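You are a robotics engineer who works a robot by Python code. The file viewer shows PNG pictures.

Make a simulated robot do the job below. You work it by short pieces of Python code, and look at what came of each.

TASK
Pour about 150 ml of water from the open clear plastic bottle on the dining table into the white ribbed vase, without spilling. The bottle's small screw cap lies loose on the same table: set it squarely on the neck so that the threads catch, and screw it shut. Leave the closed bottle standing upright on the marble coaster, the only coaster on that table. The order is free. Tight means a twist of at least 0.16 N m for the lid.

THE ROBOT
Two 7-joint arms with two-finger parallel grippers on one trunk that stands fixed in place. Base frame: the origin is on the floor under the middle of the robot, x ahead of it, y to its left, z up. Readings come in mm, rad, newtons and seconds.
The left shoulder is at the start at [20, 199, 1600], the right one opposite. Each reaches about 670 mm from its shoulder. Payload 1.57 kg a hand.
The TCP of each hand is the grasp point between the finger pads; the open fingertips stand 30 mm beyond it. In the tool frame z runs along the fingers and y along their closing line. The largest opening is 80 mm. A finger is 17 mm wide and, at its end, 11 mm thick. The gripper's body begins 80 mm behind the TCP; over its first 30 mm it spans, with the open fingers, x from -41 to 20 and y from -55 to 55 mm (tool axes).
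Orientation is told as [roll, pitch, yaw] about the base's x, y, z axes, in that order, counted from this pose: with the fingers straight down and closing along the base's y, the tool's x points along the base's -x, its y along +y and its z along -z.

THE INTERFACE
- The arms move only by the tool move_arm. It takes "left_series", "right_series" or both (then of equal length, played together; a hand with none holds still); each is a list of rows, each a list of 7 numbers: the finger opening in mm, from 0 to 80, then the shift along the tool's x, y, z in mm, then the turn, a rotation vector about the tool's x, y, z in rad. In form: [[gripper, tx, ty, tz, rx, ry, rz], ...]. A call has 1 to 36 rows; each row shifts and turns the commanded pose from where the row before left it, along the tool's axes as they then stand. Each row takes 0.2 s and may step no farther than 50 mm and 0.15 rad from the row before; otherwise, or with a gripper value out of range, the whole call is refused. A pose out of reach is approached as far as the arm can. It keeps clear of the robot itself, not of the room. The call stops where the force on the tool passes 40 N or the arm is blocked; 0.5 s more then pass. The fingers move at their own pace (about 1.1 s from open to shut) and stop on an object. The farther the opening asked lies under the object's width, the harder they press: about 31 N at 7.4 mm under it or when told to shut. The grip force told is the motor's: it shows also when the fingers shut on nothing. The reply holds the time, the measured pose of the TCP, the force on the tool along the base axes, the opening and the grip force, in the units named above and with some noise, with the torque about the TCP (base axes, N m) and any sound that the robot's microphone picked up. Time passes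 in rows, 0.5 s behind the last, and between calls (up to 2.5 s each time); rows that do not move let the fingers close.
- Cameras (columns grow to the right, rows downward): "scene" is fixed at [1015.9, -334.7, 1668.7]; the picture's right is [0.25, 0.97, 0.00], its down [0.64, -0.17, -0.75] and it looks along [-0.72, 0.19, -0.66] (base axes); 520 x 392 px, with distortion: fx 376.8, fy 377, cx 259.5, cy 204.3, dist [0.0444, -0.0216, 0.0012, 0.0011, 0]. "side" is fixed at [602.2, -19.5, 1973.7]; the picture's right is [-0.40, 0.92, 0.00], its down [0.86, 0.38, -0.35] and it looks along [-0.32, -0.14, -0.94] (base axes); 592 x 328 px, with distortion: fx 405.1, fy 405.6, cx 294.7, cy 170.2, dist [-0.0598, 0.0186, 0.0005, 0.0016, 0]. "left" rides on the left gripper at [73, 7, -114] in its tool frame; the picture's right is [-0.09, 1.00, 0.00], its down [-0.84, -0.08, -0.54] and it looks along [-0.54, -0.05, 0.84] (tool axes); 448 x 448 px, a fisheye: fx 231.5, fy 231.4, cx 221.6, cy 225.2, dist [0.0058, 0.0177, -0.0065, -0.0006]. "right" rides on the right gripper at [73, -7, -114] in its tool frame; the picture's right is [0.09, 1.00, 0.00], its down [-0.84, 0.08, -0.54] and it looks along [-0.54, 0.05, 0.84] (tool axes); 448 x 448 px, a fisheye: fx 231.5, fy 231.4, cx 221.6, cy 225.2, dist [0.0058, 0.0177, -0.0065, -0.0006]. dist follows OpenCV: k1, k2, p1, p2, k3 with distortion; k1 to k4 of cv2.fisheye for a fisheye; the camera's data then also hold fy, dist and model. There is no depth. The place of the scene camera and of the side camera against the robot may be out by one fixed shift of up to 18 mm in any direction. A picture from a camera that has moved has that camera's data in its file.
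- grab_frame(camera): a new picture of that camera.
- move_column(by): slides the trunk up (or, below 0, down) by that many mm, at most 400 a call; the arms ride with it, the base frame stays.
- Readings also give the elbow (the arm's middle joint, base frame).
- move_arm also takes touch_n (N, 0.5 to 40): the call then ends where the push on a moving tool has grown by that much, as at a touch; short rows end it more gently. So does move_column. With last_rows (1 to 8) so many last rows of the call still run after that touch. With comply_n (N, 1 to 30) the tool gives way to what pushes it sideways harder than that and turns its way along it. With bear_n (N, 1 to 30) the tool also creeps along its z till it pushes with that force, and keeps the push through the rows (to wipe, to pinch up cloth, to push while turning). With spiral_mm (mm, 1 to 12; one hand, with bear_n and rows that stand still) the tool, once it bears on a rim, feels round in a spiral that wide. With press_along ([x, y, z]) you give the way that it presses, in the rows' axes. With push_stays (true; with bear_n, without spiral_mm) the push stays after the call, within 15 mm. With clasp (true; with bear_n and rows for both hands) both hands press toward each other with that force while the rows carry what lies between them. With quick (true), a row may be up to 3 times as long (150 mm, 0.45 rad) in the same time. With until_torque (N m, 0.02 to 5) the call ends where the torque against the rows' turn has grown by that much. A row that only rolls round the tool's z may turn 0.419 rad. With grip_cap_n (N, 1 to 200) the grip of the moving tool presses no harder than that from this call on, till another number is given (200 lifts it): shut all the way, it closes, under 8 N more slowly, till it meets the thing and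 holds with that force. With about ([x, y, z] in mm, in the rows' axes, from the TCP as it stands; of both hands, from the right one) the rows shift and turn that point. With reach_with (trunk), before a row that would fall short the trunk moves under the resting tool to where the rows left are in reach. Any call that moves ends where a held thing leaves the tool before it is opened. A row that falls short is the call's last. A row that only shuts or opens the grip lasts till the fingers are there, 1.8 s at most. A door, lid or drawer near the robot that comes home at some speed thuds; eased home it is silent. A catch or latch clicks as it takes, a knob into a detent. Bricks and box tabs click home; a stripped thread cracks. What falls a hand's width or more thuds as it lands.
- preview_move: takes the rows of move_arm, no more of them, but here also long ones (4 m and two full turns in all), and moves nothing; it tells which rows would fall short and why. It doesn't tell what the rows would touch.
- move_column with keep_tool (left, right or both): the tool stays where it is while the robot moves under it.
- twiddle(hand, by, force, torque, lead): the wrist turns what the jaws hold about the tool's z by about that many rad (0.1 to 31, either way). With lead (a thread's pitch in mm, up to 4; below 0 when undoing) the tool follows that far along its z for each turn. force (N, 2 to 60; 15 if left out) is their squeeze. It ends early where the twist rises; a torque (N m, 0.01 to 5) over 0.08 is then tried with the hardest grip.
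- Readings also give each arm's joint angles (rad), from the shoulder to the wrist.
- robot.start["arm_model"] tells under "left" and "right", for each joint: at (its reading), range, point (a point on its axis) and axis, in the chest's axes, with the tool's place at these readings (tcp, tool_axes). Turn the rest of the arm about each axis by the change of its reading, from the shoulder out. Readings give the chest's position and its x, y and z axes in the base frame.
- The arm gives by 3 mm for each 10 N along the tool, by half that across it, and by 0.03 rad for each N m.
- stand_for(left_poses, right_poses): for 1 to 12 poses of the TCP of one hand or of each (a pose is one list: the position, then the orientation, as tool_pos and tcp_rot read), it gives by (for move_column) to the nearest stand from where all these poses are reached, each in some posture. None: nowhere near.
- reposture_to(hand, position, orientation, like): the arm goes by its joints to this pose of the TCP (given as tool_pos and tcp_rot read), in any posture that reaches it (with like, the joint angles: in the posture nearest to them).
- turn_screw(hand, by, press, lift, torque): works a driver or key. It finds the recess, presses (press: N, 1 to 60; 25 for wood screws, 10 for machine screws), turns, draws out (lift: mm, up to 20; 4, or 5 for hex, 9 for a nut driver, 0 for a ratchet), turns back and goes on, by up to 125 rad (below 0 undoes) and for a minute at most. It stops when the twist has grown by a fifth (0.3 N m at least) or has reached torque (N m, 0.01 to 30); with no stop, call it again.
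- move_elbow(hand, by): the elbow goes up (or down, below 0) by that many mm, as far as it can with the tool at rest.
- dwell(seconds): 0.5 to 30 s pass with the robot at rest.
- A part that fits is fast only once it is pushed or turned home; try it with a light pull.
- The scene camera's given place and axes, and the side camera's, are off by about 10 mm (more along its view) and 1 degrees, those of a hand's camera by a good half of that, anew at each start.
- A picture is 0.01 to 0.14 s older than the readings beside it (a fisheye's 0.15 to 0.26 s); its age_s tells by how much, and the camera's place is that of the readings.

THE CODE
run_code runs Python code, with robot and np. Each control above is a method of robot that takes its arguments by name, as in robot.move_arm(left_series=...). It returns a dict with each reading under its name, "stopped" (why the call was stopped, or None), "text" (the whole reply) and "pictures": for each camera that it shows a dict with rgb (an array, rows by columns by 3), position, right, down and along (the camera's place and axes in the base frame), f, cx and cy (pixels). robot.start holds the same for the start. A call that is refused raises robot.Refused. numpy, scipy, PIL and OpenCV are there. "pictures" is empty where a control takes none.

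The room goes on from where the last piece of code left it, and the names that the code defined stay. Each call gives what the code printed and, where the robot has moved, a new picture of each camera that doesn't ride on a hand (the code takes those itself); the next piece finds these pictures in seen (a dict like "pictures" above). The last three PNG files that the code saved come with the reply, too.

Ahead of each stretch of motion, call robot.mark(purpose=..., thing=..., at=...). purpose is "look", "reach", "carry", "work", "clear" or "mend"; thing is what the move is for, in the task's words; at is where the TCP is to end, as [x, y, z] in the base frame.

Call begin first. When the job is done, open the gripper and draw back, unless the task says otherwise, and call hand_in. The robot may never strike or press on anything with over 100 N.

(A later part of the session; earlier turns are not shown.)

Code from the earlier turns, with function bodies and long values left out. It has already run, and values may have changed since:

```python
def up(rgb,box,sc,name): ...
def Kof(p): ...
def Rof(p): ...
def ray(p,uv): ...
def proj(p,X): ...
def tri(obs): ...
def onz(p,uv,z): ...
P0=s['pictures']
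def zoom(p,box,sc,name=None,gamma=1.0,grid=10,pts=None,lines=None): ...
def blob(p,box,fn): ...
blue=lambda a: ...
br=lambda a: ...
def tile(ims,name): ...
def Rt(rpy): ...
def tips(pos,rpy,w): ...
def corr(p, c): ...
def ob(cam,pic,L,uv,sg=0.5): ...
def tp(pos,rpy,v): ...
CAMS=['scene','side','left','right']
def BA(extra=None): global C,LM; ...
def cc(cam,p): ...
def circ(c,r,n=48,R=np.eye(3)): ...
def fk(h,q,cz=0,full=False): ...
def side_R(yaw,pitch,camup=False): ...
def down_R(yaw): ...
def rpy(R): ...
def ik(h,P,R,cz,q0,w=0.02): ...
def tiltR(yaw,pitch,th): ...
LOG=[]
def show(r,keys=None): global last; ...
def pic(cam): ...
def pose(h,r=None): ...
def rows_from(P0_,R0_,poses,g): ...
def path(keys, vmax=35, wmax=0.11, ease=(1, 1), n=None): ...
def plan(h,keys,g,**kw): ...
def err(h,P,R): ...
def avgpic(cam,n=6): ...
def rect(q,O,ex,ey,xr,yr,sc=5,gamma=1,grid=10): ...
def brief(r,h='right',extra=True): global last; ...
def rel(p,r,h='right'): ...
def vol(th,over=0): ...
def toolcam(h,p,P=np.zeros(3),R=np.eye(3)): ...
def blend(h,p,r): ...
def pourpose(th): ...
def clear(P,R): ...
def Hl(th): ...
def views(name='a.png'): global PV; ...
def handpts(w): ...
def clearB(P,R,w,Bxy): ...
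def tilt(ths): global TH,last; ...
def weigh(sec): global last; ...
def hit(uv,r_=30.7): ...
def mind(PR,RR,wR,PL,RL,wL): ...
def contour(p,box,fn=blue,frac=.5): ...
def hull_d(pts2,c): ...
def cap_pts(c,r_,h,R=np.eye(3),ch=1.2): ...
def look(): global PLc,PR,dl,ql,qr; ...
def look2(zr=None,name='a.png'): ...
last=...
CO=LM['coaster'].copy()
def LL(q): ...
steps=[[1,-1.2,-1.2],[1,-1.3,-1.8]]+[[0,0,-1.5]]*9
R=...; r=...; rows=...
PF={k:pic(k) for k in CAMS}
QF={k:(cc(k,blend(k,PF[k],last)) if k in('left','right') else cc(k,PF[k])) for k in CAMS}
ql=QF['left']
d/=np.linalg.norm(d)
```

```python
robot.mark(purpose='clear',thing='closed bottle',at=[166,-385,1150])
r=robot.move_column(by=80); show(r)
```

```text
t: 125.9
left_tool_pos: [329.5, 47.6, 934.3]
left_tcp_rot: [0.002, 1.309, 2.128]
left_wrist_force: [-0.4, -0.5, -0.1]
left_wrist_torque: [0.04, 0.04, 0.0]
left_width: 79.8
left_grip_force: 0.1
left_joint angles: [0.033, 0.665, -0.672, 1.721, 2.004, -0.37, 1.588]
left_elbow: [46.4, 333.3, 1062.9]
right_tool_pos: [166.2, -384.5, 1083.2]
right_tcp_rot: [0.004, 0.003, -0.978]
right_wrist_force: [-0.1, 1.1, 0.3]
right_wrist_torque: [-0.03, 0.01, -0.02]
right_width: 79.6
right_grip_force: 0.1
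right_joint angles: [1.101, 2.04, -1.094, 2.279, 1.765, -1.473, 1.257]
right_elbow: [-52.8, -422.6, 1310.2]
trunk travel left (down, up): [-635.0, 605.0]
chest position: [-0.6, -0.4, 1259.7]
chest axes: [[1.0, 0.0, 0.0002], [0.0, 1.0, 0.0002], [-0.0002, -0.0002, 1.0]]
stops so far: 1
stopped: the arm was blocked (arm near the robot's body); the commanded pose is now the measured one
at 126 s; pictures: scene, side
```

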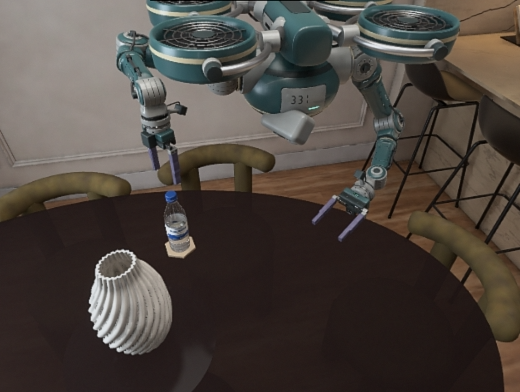

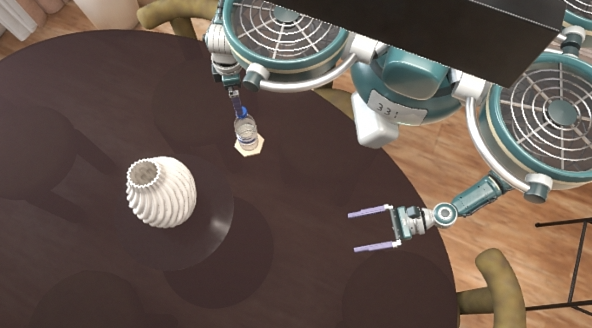

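Request:
hand_in()

```text
Handed in.
```

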